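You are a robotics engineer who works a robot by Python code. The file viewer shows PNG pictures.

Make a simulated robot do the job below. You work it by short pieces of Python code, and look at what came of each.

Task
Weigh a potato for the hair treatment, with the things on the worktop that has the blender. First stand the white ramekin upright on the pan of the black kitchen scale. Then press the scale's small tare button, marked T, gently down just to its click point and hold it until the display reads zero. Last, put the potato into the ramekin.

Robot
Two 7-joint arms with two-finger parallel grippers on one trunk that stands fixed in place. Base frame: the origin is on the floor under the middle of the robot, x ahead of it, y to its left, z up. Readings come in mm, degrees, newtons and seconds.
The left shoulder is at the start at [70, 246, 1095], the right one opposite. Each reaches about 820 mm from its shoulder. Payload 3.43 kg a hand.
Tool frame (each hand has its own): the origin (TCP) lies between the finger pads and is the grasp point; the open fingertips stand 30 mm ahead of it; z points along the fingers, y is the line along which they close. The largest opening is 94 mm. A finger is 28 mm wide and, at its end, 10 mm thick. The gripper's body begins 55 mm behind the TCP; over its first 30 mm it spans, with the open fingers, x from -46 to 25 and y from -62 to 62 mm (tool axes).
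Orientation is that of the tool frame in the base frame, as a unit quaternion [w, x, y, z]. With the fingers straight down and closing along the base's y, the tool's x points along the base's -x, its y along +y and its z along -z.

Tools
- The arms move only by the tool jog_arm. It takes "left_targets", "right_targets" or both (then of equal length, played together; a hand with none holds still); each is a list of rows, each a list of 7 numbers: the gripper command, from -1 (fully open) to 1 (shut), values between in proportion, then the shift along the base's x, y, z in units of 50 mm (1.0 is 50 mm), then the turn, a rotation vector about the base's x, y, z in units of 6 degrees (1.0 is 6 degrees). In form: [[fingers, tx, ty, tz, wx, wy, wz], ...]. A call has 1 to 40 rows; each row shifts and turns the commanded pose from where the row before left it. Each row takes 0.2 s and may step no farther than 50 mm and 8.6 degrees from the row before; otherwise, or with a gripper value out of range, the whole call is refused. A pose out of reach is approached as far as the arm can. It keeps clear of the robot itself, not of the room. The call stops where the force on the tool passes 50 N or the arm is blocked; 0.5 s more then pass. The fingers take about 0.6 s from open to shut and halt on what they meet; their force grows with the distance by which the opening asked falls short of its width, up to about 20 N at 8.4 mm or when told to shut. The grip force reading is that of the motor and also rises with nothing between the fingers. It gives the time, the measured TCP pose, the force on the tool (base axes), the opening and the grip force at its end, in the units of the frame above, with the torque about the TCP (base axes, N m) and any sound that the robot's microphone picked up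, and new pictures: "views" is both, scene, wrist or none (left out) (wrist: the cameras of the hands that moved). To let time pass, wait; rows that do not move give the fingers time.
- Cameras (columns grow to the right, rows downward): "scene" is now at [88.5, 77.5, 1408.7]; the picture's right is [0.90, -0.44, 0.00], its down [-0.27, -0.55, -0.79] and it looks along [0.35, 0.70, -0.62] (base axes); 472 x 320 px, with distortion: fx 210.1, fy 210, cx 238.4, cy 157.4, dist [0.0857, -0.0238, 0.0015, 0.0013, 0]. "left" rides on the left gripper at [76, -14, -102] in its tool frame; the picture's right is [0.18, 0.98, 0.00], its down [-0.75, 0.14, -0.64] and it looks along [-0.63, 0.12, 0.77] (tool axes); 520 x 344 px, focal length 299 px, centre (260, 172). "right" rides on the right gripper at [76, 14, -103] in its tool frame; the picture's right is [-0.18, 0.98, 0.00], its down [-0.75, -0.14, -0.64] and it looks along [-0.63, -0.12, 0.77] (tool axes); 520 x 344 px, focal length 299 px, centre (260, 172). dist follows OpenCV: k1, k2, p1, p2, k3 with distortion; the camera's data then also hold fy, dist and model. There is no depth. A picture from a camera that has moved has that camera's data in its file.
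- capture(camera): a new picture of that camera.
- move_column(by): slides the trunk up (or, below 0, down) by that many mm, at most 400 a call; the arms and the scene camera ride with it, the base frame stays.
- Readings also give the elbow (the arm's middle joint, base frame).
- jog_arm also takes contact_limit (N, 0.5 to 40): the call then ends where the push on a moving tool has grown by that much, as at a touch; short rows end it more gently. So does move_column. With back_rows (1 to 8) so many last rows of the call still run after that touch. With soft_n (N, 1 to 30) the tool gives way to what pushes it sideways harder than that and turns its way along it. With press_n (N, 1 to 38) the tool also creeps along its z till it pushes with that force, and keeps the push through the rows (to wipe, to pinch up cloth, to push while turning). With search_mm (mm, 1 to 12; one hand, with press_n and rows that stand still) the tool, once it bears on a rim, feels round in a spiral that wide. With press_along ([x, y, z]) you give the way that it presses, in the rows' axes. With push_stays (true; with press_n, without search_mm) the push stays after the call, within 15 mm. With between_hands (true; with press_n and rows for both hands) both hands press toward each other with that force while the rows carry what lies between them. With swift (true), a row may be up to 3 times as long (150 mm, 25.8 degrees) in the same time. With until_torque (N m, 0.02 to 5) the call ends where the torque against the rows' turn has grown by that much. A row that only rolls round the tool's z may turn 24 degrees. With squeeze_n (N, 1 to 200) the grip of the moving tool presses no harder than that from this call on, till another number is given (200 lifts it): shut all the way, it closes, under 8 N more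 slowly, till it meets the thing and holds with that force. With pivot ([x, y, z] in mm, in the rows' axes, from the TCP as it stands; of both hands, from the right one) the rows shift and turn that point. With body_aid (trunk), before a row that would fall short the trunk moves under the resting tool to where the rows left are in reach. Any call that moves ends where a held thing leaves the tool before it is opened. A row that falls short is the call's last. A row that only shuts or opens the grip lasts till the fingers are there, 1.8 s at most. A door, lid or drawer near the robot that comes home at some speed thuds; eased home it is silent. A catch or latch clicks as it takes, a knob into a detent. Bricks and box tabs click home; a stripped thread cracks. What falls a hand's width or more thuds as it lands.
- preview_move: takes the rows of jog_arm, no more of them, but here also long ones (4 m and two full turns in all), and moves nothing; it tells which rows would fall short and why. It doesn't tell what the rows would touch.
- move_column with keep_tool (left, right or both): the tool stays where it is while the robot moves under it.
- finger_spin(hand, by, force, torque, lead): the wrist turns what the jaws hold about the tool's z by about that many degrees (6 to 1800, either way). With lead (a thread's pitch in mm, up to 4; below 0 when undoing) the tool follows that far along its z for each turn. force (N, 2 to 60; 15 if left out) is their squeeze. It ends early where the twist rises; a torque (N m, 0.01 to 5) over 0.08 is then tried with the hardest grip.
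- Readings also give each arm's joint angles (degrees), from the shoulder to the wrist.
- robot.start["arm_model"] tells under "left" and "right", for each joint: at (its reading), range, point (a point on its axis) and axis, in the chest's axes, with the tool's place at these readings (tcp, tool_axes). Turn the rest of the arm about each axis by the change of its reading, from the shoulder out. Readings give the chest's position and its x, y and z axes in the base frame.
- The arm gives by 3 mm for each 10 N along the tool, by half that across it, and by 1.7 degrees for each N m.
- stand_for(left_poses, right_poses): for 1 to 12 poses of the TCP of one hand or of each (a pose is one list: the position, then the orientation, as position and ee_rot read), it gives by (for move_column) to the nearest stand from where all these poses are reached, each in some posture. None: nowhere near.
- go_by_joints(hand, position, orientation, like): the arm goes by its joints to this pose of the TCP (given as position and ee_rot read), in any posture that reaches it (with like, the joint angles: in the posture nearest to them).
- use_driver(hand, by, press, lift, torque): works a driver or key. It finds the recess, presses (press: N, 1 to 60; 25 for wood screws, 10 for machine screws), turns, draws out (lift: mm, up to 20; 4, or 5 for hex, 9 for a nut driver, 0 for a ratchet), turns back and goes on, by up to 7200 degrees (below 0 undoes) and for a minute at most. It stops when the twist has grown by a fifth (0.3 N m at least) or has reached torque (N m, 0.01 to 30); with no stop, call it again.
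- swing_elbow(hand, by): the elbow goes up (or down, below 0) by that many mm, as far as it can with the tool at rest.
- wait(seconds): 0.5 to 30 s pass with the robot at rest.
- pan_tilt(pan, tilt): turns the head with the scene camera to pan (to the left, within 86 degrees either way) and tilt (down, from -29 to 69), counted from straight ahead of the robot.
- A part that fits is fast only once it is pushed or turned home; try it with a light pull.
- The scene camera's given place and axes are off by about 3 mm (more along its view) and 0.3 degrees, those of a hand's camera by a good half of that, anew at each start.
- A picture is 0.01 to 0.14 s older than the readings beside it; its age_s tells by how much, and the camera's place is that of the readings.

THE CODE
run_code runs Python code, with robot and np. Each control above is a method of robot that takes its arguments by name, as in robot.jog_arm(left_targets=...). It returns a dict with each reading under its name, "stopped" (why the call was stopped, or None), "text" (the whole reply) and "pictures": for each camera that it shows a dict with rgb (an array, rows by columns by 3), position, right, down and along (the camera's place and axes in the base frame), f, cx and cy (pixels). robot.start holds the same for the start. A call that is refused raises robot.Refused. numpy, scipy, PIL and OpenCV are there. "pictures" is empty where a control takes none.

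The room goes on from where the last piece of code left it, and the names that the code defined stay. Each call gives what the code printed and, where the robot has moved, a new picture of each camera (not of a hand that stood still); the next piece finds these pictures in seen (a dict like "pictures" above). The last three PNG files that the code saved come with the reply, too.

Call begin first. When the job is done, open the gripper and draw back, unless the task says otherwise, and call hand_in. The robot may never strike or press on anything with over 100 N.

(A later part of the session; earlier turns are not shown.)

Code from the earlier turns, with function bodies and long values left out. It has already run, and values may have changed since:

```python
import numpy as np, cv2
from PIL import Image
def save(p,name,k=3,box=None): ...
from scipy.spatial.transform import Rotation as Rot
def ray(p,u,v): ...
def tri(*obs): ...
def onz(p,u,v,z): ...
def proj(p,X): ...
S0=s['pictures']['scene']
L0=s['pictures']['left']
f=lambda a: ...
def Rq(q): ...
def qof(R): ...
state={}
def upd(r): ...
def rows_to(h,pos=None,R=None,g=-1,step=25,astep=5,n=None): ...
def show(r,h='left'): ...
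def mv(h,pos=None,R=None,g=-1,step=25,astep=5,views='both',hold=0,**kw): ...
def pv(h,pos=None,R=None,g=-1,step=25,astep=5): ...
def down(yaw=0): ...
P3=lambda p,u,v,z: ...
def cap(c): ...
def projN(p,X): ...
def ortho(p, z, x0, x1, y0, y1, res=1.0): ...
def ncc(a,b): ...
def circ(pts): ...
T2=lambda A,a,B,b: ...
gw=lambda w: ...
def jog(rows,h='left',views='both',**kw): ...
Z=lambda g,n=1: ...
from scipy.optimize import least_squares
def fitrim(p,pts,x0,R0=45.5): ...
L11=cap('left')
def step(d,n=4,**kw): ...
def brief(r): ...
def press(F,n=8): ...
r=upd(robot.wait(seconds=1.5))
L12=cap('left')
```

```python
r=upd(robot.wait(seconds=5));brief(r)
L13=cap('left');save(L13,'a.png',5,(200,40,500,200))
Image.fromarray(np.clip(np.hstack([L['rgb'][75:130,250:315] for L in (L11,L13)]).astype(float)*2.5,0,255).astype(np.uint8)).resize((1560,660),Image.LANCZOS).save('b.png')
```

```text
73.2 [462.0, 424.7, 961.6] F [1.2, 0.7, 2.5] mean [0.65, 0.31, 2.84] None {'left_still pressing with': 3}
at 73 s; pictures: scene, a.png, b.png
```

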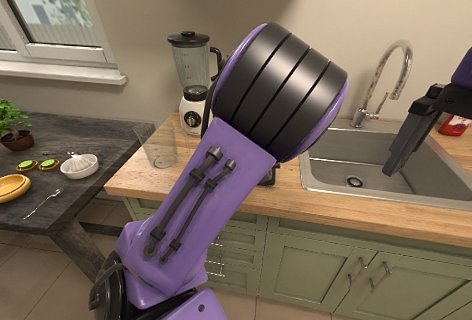

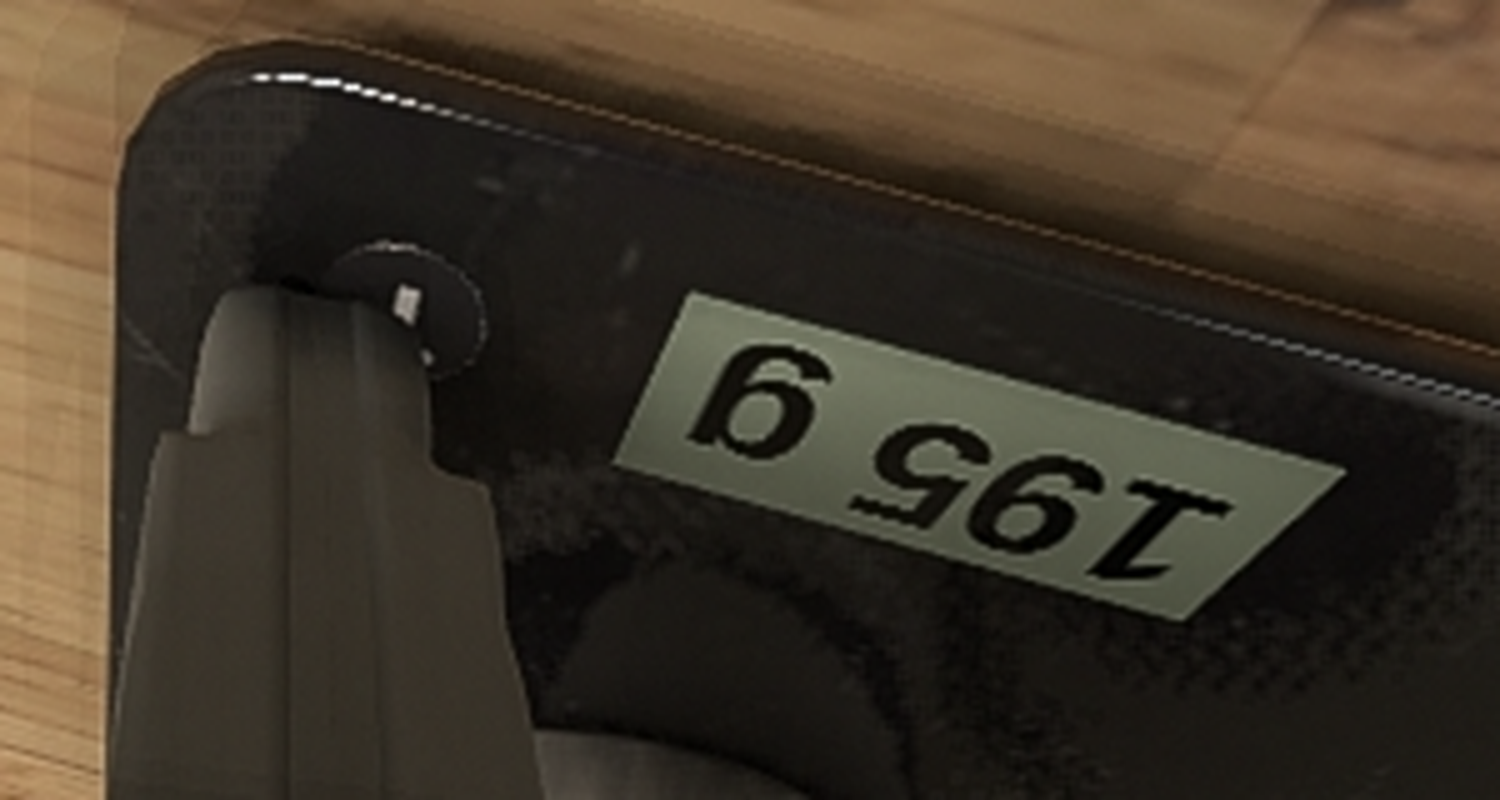

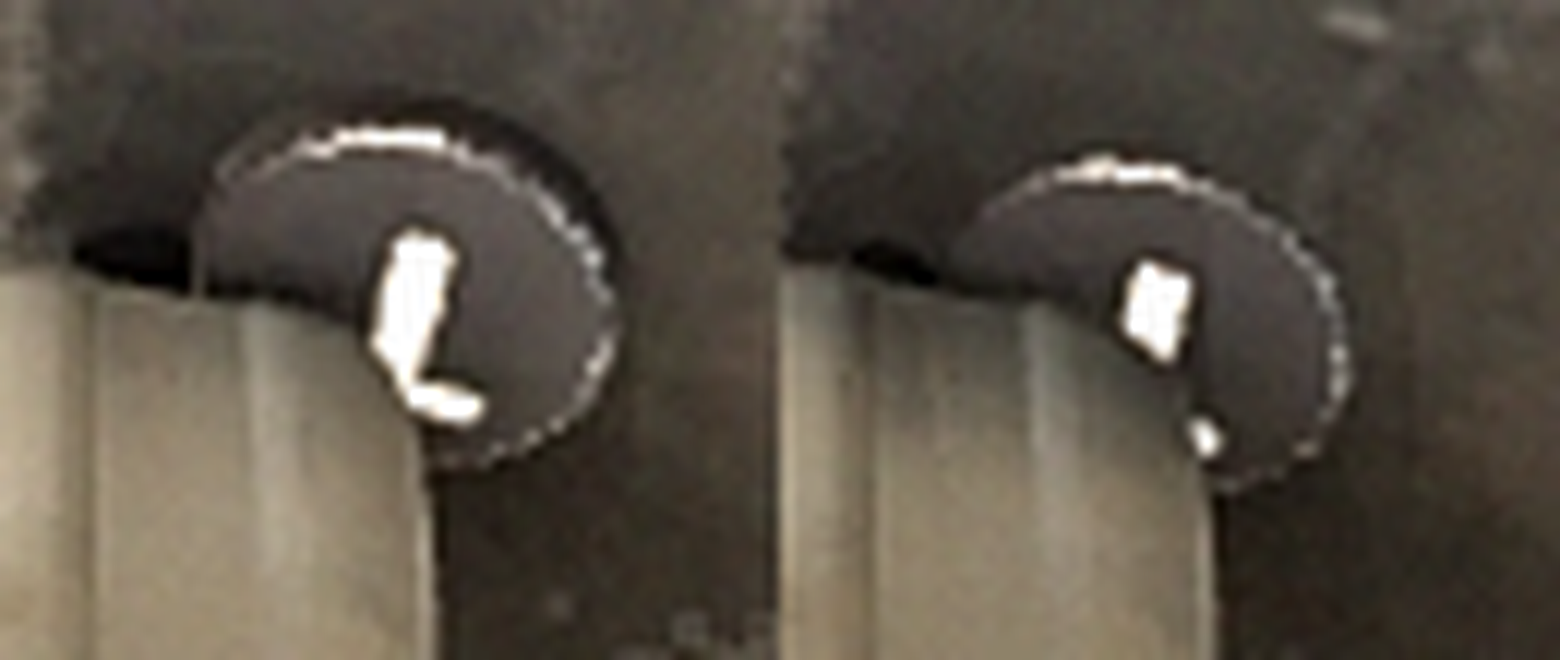

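```python
r=press(4.0)
save(r['pictures']['left'],'a.png',5,(200,40,500,200))
r=upd(robot.wait(seconds=2));brief(r)
L14=cap('left');save(L14,'b.png',5,(200,40,500,200))
```

```text
75.0 [462.0, 424.7, 961.6] F [0.6, -0.3, 3.6] mean [0.63, 0.31, 3.81] None {'left_still pressing with': 4}
77.0 [462.0, 424.7, 961.6] F [1.1, -0.1, 3.4] mean [0.63, 0.44, 3.17] None {'left_still pressing with': 4}
at 77 s; pictures: scene, a.png, b.png
```

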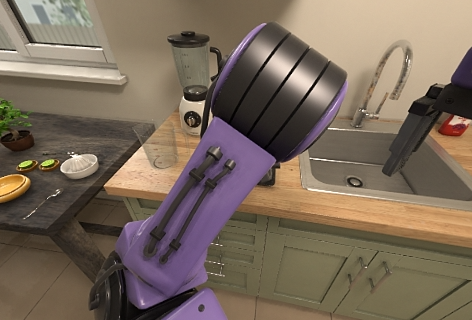

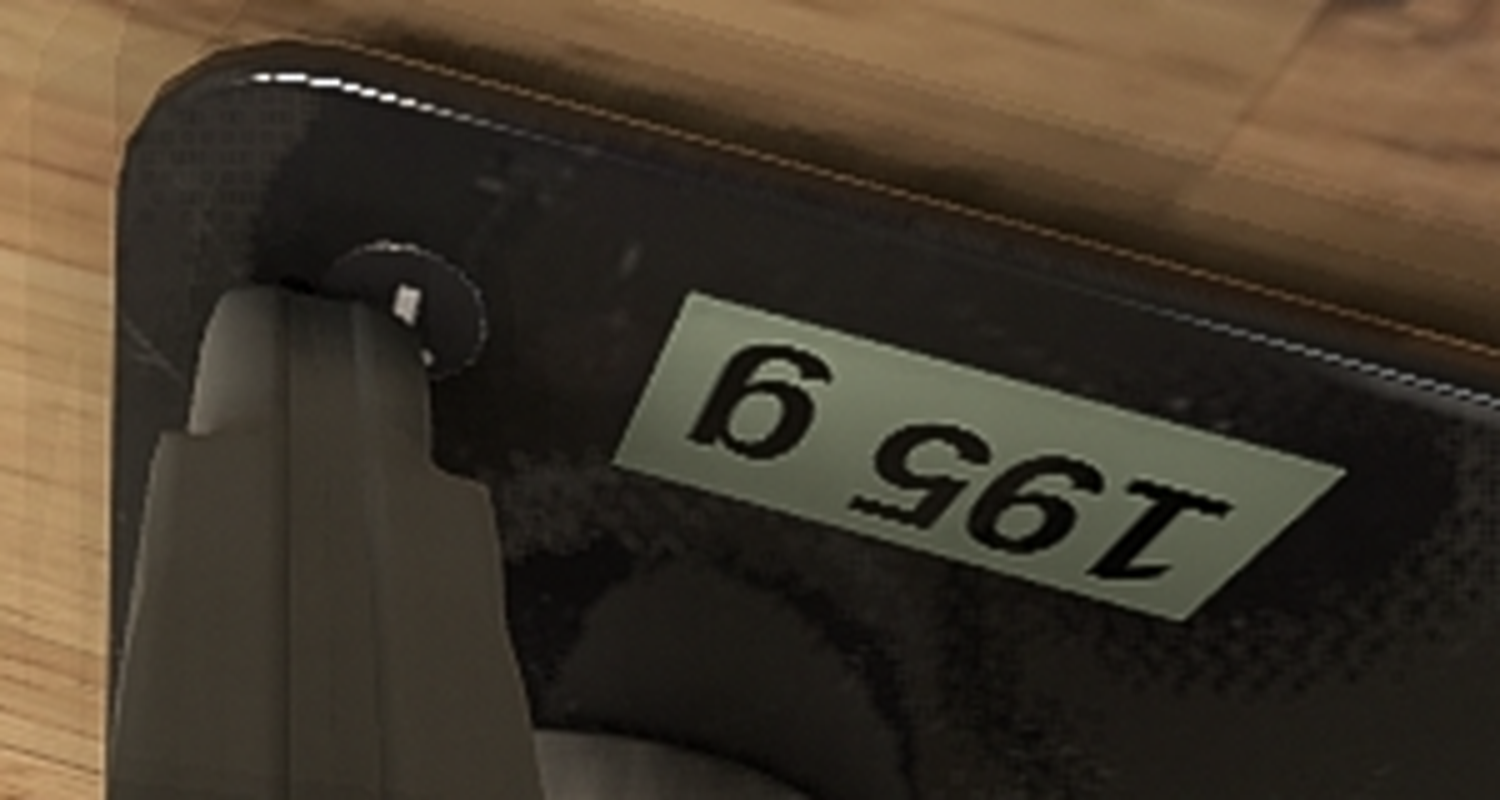

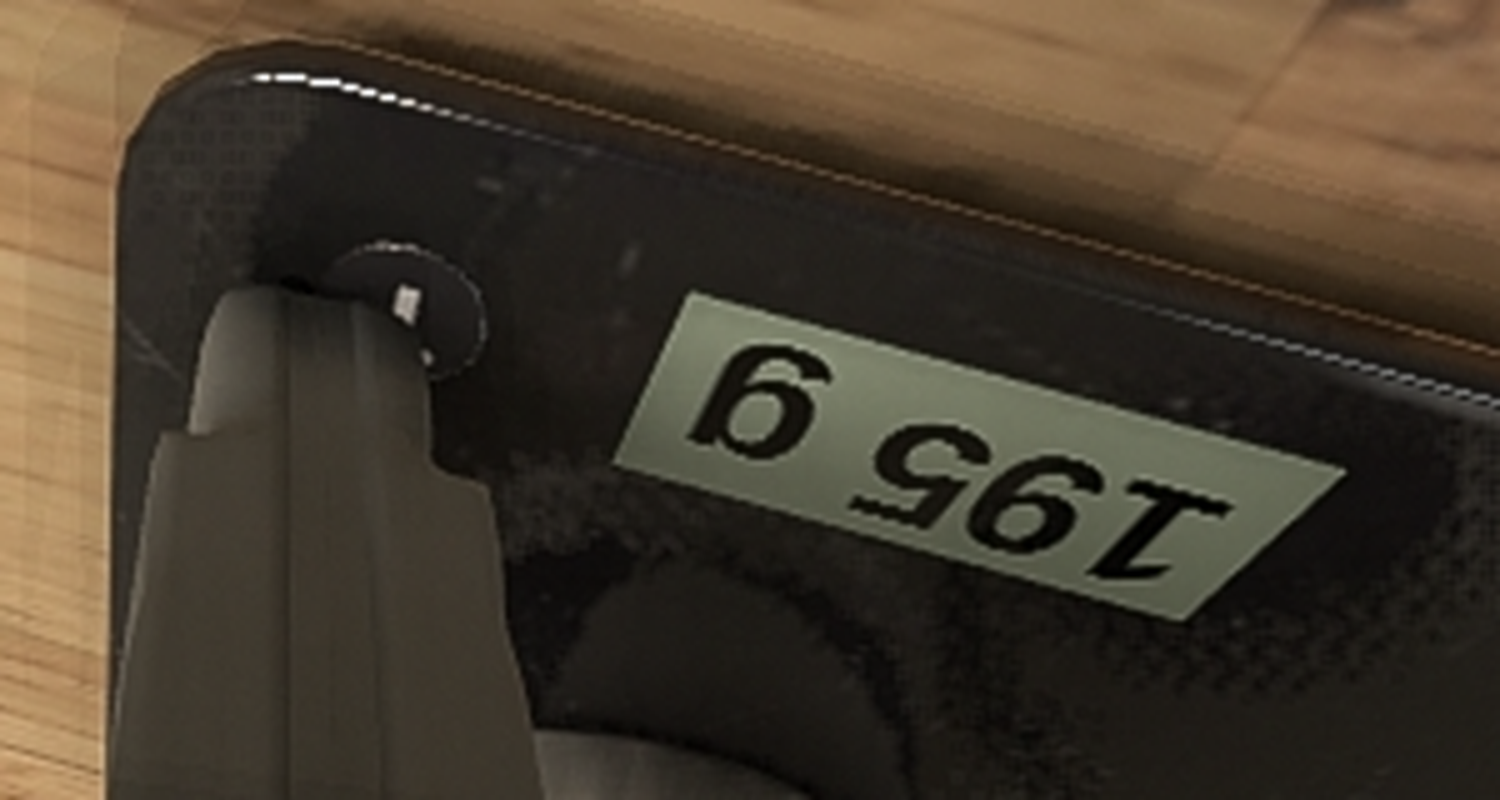

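```python
r=jog([[1,0,0,2/50,0,0,0]]*4+Z(1,4));brief(r)
save(r['pictures']['left'],'a.png',5,(200,40,500,200))
r=upd(robot.wait(seconds=1.5));brief(r)
L15=cap('left');save(L15,'b.png',5,(200,40,500,200))
```

```text
t 78.7 stopped None pos [462.5, 425.3, 968.7] rot [0.181, -0.361, 0.914, -0.036] F [-0.3, -0.3, -0.5] w 0.0 gf 15.3 
  j [152.2, -13.7, -38.4, 119.5, 71.8, -44.7, -18.5] elb [225.9, 194.7, 1336.9] chest [0.9, 0.5, 1094.1] {}
78.7 [462.5, 425.3, 968.7] F [-0.3, -0.3, -0.5] mean [0.31, 0.3, 0.47] None {}
80.2 [462.5, 425.3, 968.6] F [-0.9, 0.6, 0.2] mean [-0.04, 0.06, -0.25] None {}
at 80 s; pictures: scene, left, a.png, b.png
```

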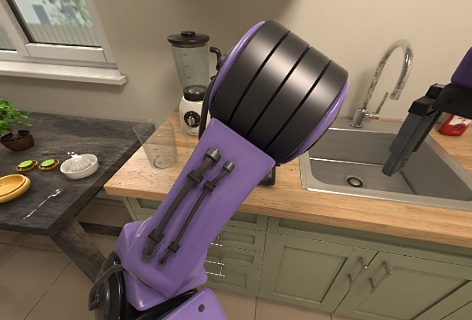

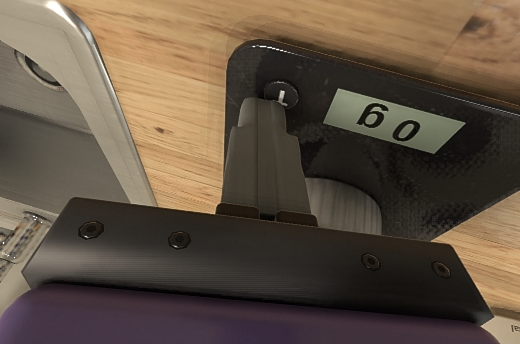

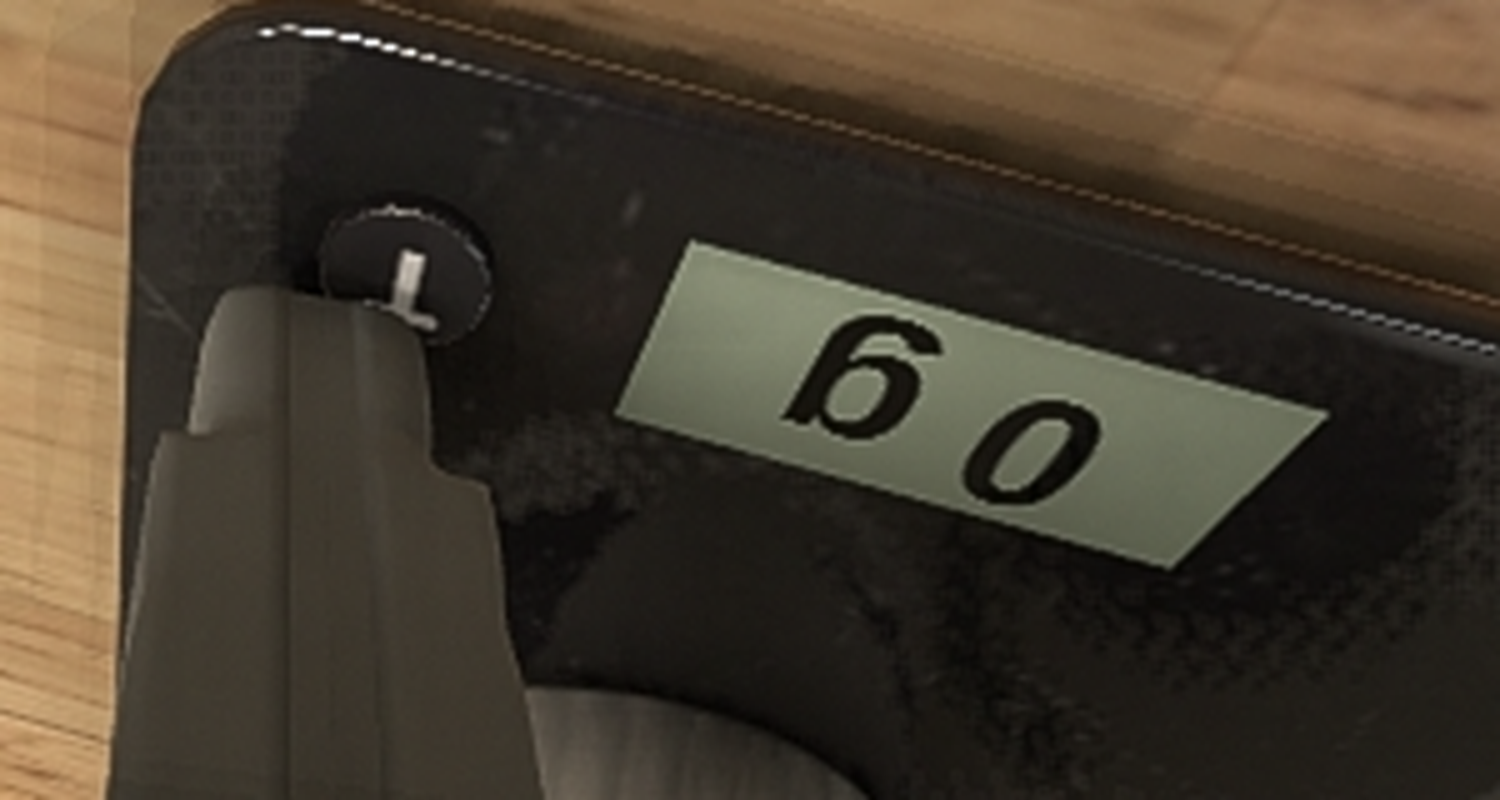

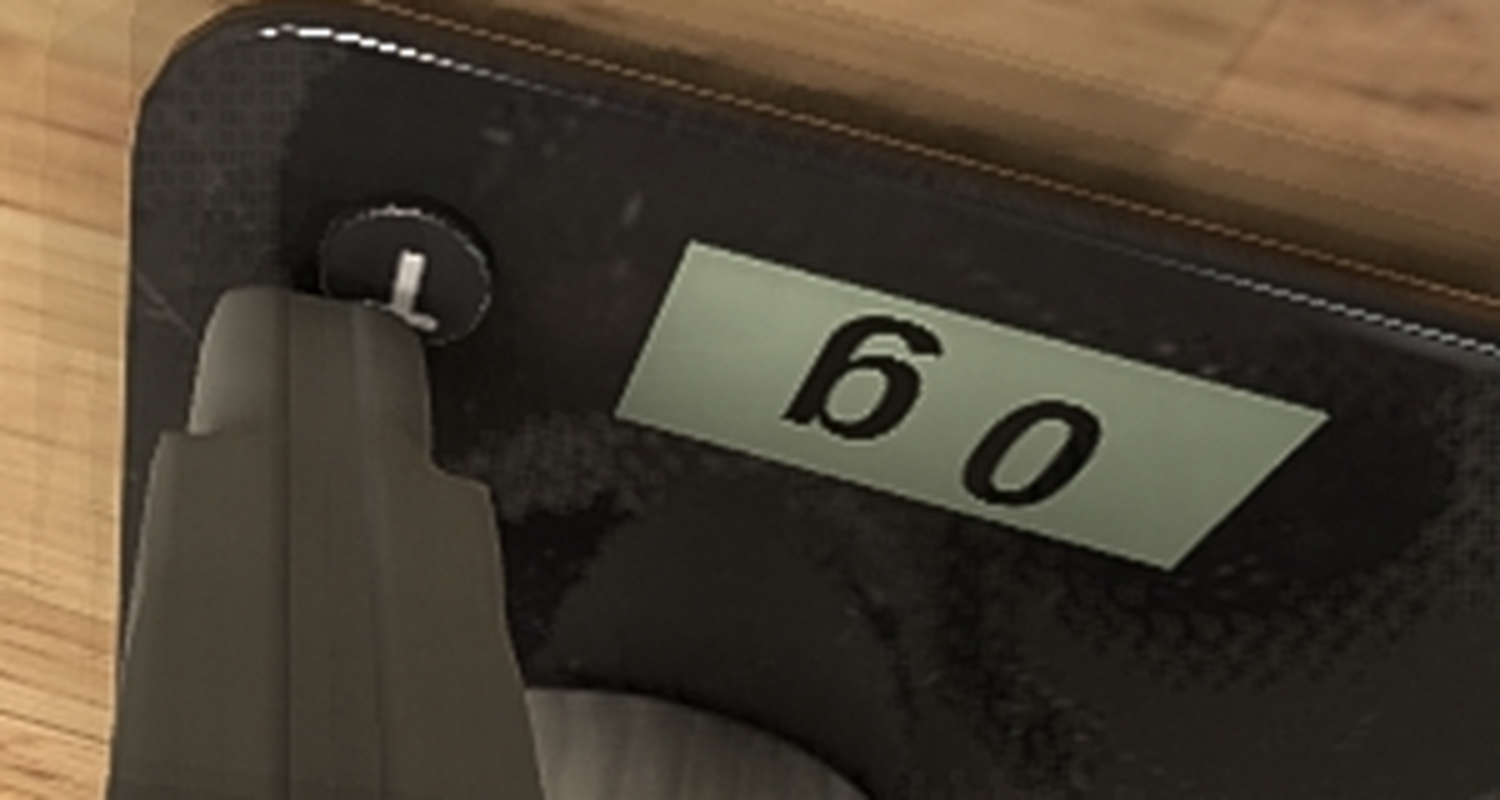

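```python
r=mv('left',state['left'][0]+[-5,-5,90],g=1,step=15,views='none')
print(onz(L0,f(802),f(595),927), tri((S0,f(972),f(426)),(L0,f(802),f(595))))
def RT(yaw,tilt): return Rot.from_euler('z',yaw,degrees=True)*Rot.from_euler('y',-tilt,degrees=True)*down(0)
for t in(15,20,25,30,35,40):
    print(t,robot.stand_for(left_poses=[[709,550,945,*qof(RT(25,t))]]).get('text')[:200])
pv('left',[620,510,1060],RT(25,20))
```

```text
t 82.1 stopped None pos [457.8, 420.5, 1058.7] rot [0.181, -0.361, 0.914, -0.036] F [0.1, -1.4, -0.1] w 0.0 gf 14.6 
  j [161.5, -18.3, -41.3, 115.4, 62.1, -58.2, -1.8] elb [177.5, 176.0, 1351.9] chest [1.0, 0.2, 1093.6] {}
[710.3 550.1 927. ] (array([689.7, 545.7, 947.7]), [0.3, 0.3])
15 by: None
20 by: None
25 by: None
30 by: None
35 by: None
40 by: 0.0
every row is in reach
at 82 s; pictures: scene, left
```

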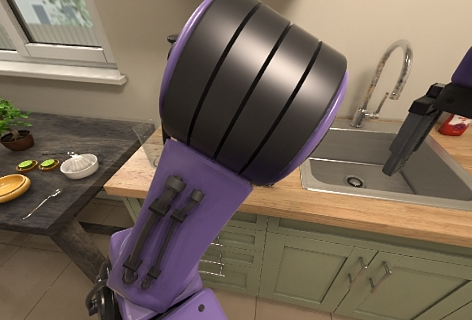

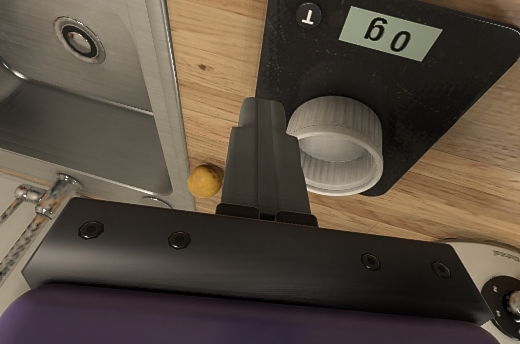

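```python
L16=cap('left')
r=mv('left',[600,500,1080],RT(25,20),g=-1,step=20,astep=4,hold=3,views='none')
L17=cap('left');save(L17,'a.png')
pv('left',[665,530,1030],RT(25,35))
```

```text
t 84.6 stopped None pos [598.4, 500.6, 1081.8] rot [0.171, -0.211, 0.962, 0.038] F [-0.6, 0.8, 0.4] w 93.9 gf 0.1 
  j [138.3, -0.2, -43.2, 69.7, 53.3, -69.9, 1.0] elb [282.9, 261.8, 1296.4] chest [-1.0, 0.8, 1095.3] {}
every row is in reach
at 85 s; pictures: scene, left, a.png
```

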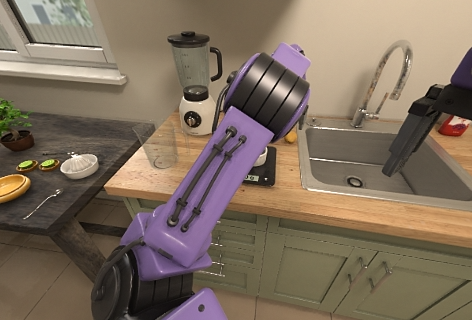

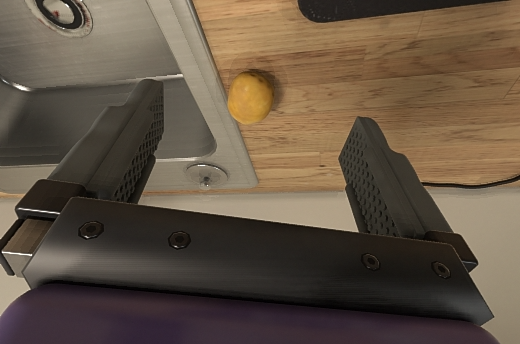

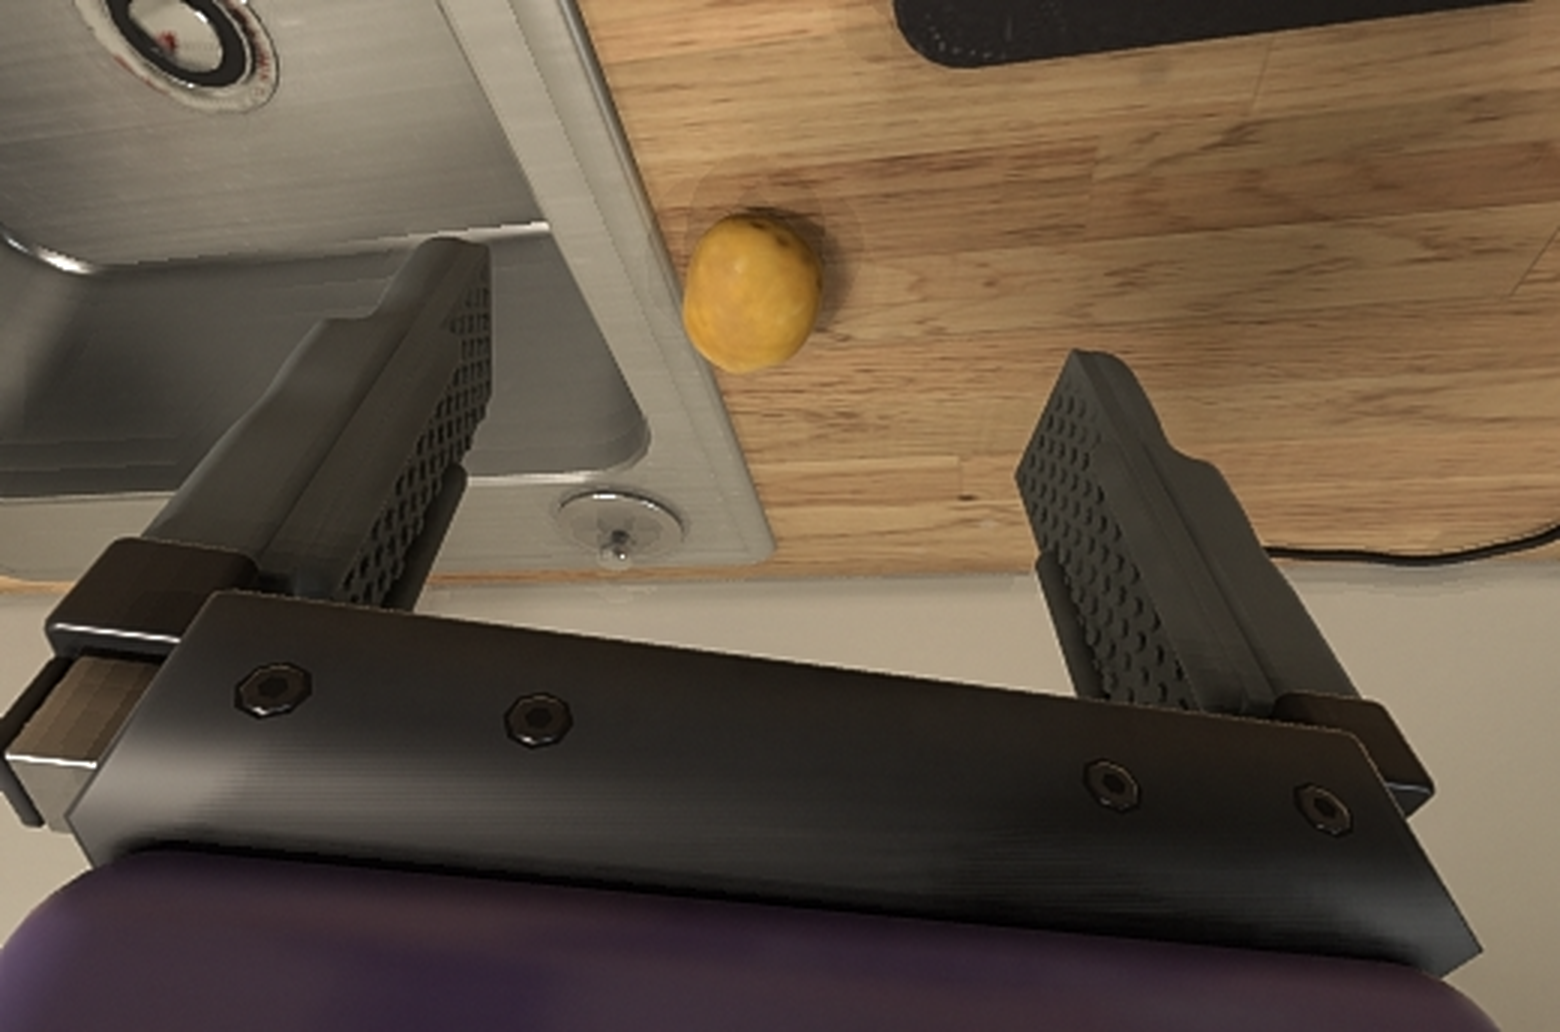

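```python
r=mv('left',[660,528,1020],RT(25,35),g=-1,step=15,astep=4,hold=3,views='none')
L18=cap('left');save(L18,'a.png')
print(T2(L17,(752,293),L0,(802,595)))
Image.fromarray(np.hstack([ortho(L,927,650,770,490,610,.25) for L in (L0,L17,L18)])).save('b.png')
```

```text
t 86.7 stopped None pos [660.4, 526.2, 1018.1] rot [0.293, -0.204, 0.932, 0.065] F [0.0, 0.1, 0.2] w 93.9 gf 0.0 
  j [129.2, 2.5, -40.7, 68.5, 57.6, -43.8, -14.5] elb [308.8, 276.9, 1260.0] chest [0.3, -0.1, 1095.0] {}
(array([700. , 547.9, 938.5]), [0.6, 0.6])
at 87 s; pictures: scene, left, a.png, b.png
```

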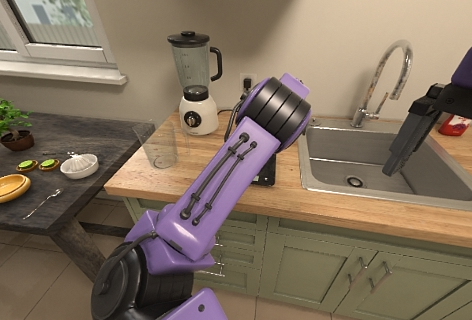

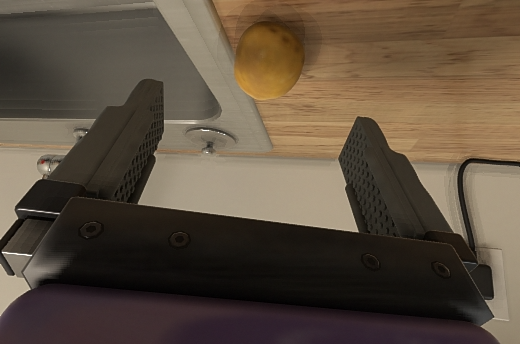

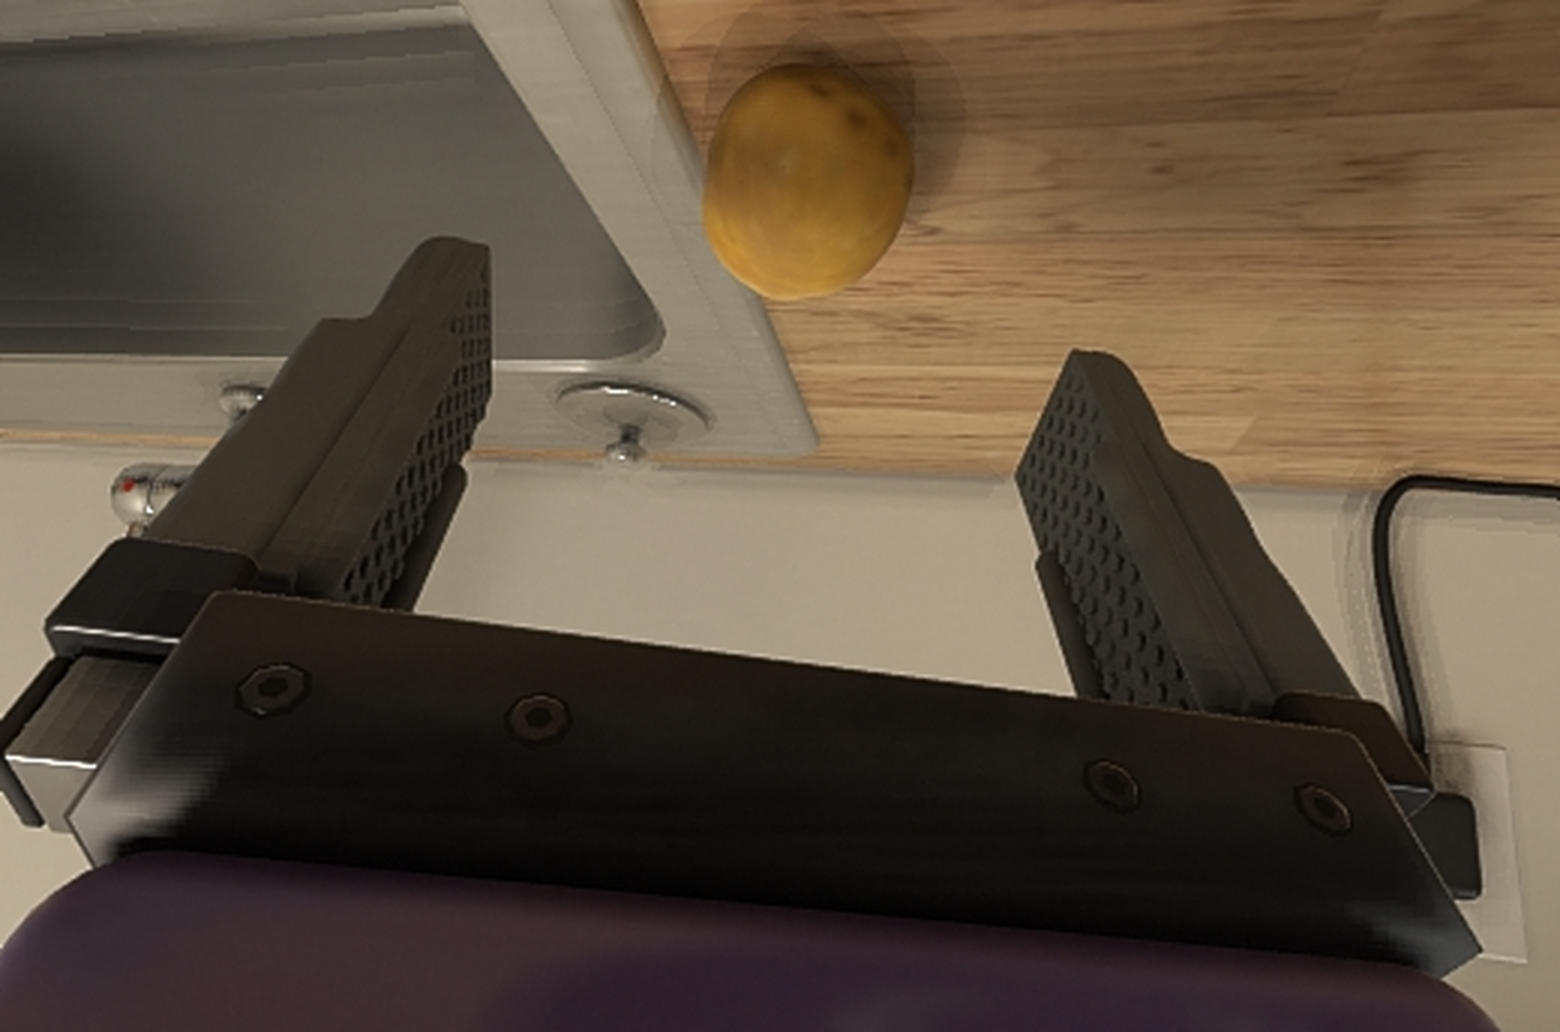

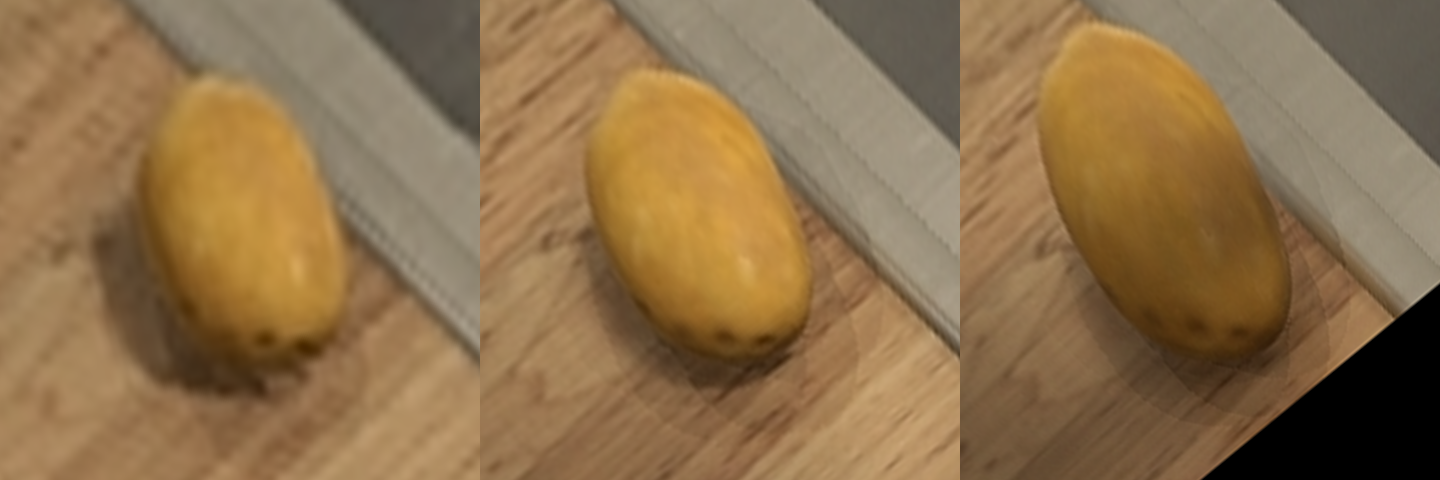

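```python
outl=[(L0,[(767,590),(775,566),(800,556),(826,563),(836,598),(826,625),(803,635),(776,620)]),
(L17,[(684,305),(695,250),(720,220),(755,213),(800,235),(821,285),(808,335),(780,363),(740,373),(700,350)]),
(L18,[(703,205),(712,135),(745,82),(800,63),(860,82),(903,125),(914,175),(895,240),(850,287),(790,300),(735,275)]),
(S0,[(950,425),(958,411),(975,408),(991,418),(992,433),(975,445),(957,440)])]
def res(x):
    c=x[:3];ax=x[3:6];R=Rot.from_euler('z',x[6],degrees=True).as_matrix();out=[]
    for P,pts in outl:
        for a,b in pts:
            o,d=ray(P,f(a),f(b));o2=(R.T@(o-c))/ax;d2=(R.T@d)/ax;d2/=np.linalg.norm(d2)
            out.append((np.linalg.norm(np.cross(o2,d2))-1)*25*(0.3 if P is S0 else 1))
    out.append((c[2]-ax[2]-906)*0.5)
    return out
s_=least_squares(res,[709,552,927,30,23,22,20]);print(s_.x.round(1),np.round(s_.fun,1))
for nm,(A,Bq,box) in {'17-18':(L17,L18,(690,740,600,680)),'0-17':(L0,L17,(620,700,600,660))}.items():
    sc=[(round(ncc(ortho(A,z,*box),ortho(Bq,z,*box)),2),z) for z in range(890,930,1)]
    print(nm,sorted(sc)[::-1][:3])
PC=s_.x[:3]
for yaw in(15,20):
  for t in(30,33,36,40):
    Rg=RT(yaw,t);tp=PC-Rg.apply([0,0,17])
    print(yaw,t,tp.round(),robot.preview_move(left_targets=rows_to('left',tp,Rg))['text'][:150])
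```

```text
[703.3 549.4 935.5  26.7  23.2  25.5  23.8] [ 1.5  3.   1.6  3.2 -1.  -0.6  0.1  0.6 -0.7 -0.9 -0.2 -1.  -1.1 -0.4
 -0.3  0.   0.9  0.7 -0.6 -0.9 -0.6 -2.  -2.7 -0.8 -0.1 -0.6 -0.8 -0.9
 -0.3  2.7  2.9  0.9 -0.7 -1.2 -1.5  0.3  2. ]
17-18 [(0.68, 916), (0.64, 917), (0.55, 915)]
0-17 [(0.37, 928), (0.37, 927), (0.36, 929)]
15 30 [695. 547. 950.] every row is in reach
15 33 [694. 547. 950.] every row is in reach
15 36 [694. 547. 949.] every row is in reach
15 40 [693. 547. 949.] every row is in reach
20 30 [695. 546. 950.] every row is in reach
20 33 [695. 546. 950.] every row is in reach
20 36 [694. 546. 949.] every row is in reach
20 40 [693. 546. 949.] every row is in reach
at 87 s; pictures: scene
```

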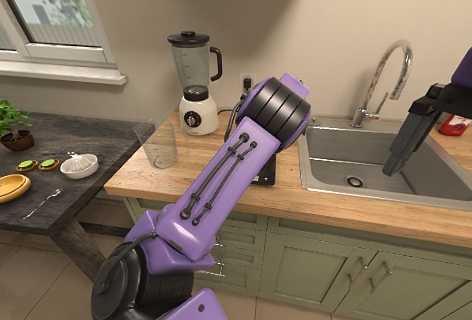

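```python
print('sink edge',P3(L17,570,0,909),P3(L17,775,548,909),P3(L18,637,0,909),P3(L18,818,440,909))
PC=np.array([706,551,931.5])
Rg=RT(21,32);tg=PC-Rg.apply([0,0,18]);print(tg,[ (tg+Rg.apply([a,b,30])).round() for a in(-14,14) for b in(-45,45)],'cam',tg+Rg.apply([76,-14,-102]))
pv('left',tg,Rg)
r=mv('left',tg-Rg.apply([0,0,35]),Rg,g=gw(70),step=10,astep=3,hold=3,views='none',contact_limit=5)
L19=cap('left');save(L19,'a.png')
print(proj(L19,PC)*3+1)
```

```text
sink edge [665.4 463.  909. ] [889.4 684.2 909. ] [708.5 506.8 909. ] [889.7 683.9 909. ]
[697.09499945 547.58169056 946.76486573] [array([739., 516., 929.]), array([707., 600., 929.]), array([717., 507., 914.]), array([685., 591., 914.])] cam [591.47967712 492.04373685 992.99190746]
every row is in reach
t 89.4 stopped None pos [680.1, 541.9, 975.9] rot [0.272, -0.178, 0.945, 0.046] F [-0.5, 0.8, -0.6] w 70.1 gf 0.1 
  j [121.1, 9.6, -38.0, 56.4, 56.7, -48.2, -14.0] elb [325.7, 312.8, 1222.4] chest [0.5, 0.1, 1095.0] {}
[783.84472306 303.0193359 ]
at 89 s; pictures: scene, left, a.png
```

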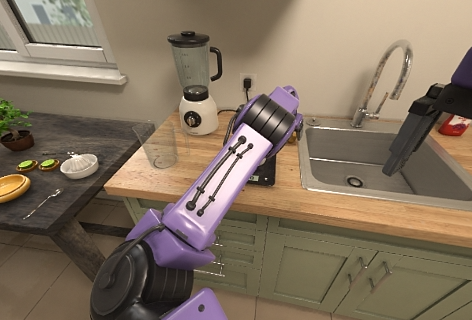

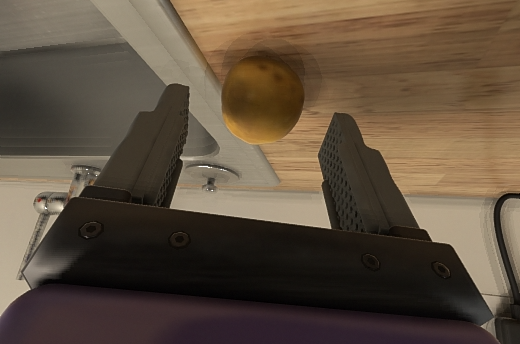

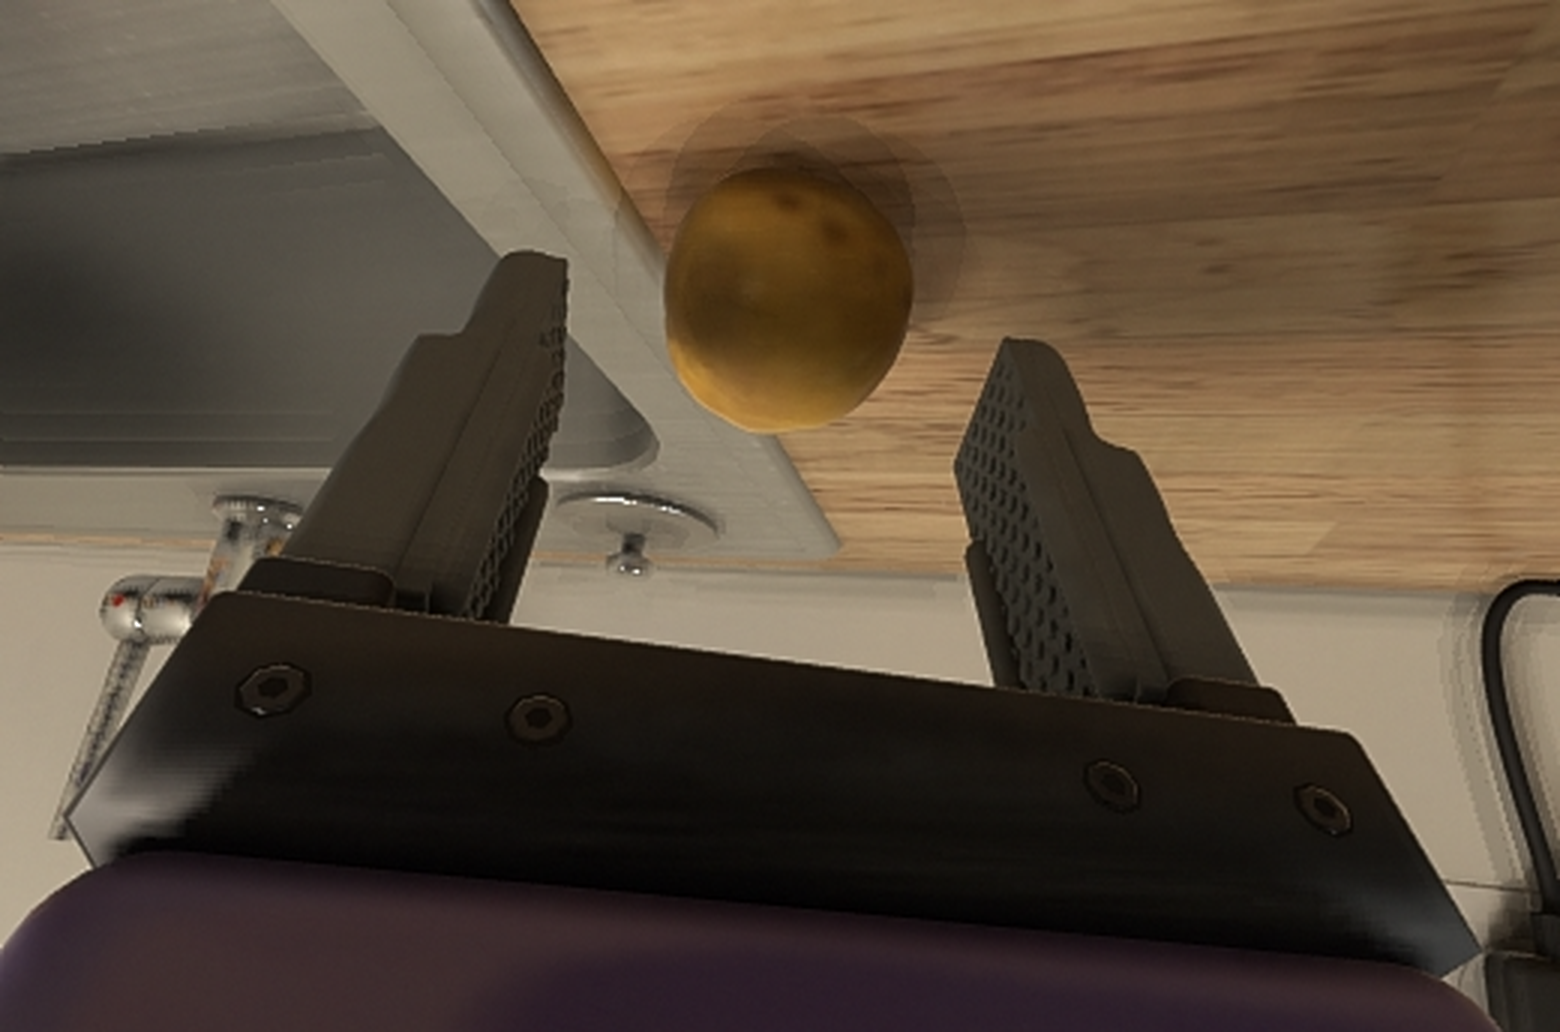

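```python
tg2=tg+Rg.apply([0,2.5,0])+[0,0,1]
r=mv('left',tg2,None,g=gw(62),step=5,hold=3,views='none',contact_limit=3);brief(r)
L20=cap('left');save(L20,'a.png')
p,R=state['left'];print(proj(L20,PC)*3+1,proj(L20,p+R.apply([0,0,18]))*3+1)
```

```text
t 91.6 stopped None pos [697.0, 550.0, 948.7] rot [0.272, -0.178, 0.945, 0.046] F [0.6, 0.7, 0.8] w 61.9 gf 0.1 
  j [114.2, 12.8, -36.9, 47.4, 56.4, -49.0, -11.1] elb [334.8, 329.2, 1187.8] chest [0.5, 0.1, 1095.0] {}
91.6 [697.0, 550.0, 948.7] F [0.6, 0.7, 0.8] mean [0.29, 0.25, -0.12] None {}
[773.28084327 389.07307888] [784.64827654 404.47880609]
at 92 s; pictures: scene, left, a.png
```

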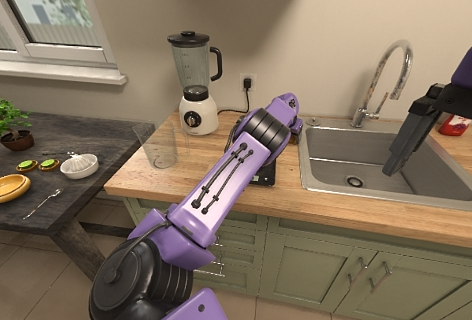

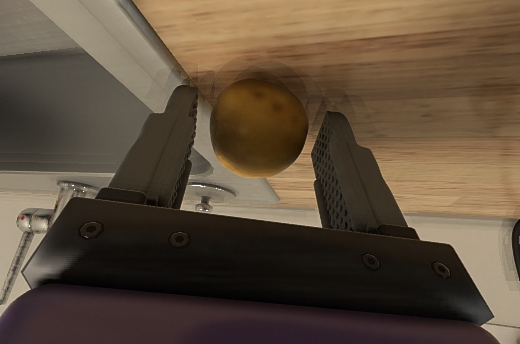

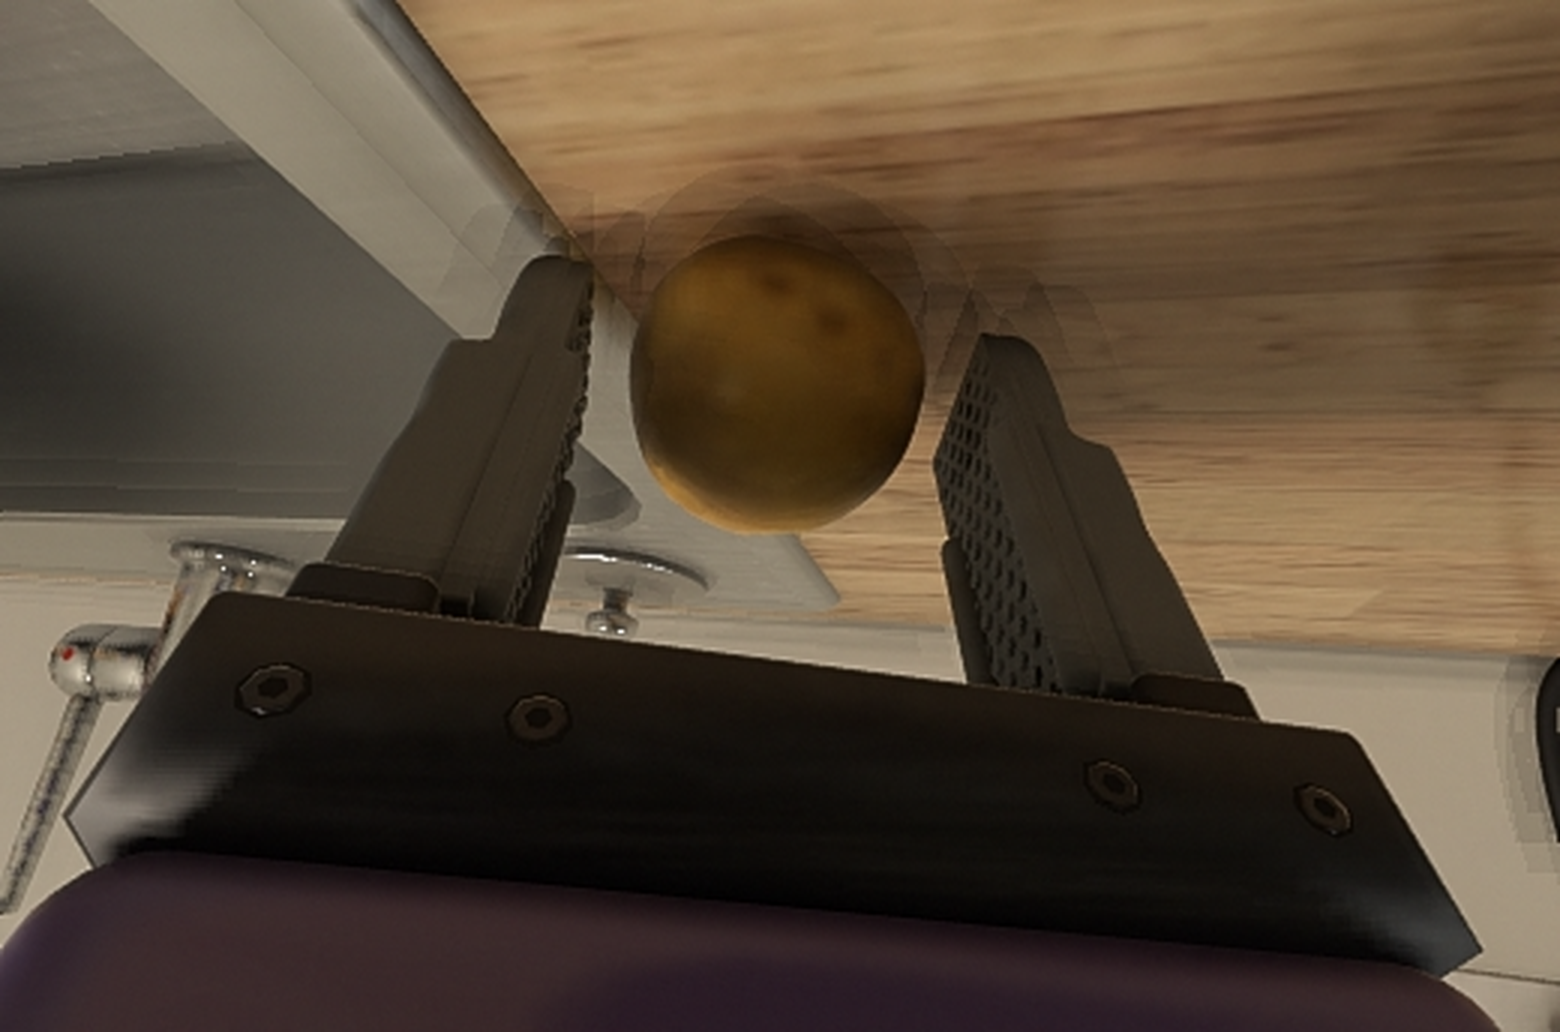

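```python
r=jog(Z(gw(56))+Z(gw(52))+Z(gw(48))+Z(gw(44))+Z(1,6),views='none',squeeze_n=14);brief(r)
r=jog([[1,-.03,-.012,.12,0,0,0]]*5+Z(1,4),views='none');brief(r)
L21=cap('left');save(L21,'a.png')
```

```text
t 94.0 stopped None pos [696.8, 549.6, 949.1] rot [0.272, -0.178, 0.945, 0.046] F [-0.5, 0.3, 1.4] w 44.9 gf 12.7 
  j [114.3, 12.8, -36.9, 47.5, 56.4, -49.0, -11.1] elb [334.8, 329.2, 1187.8] chest [0.5, 0.1, 1095.0] {}
94.0 [696.8, 549.6, 949.1] F [-0.5, 0.3, 1.4] mean [-0.07, -0.17, 0.15] None {}
t 95.9 stopped None pos [688.1, 546.0, 978.0] rot [0.271, -0.178, 0.945, 0.046] F [0.2, -0.2, -1.1] w 44.9 gf 12.4 
  j [119.0, 11.3, -37.6, 51.0, 55.3, -50.5, -10.6] elb [328.0, 319.6, 1211.1] chest [0.6, 0.3, 1095.0] {}
95.9 [688.1, 546.0, 978.0] F [0.2, -0.2, -1.1] mean [0.0, -0.02, -0.85] None {}
at 96 s; pictures: scene, left, a.png
```

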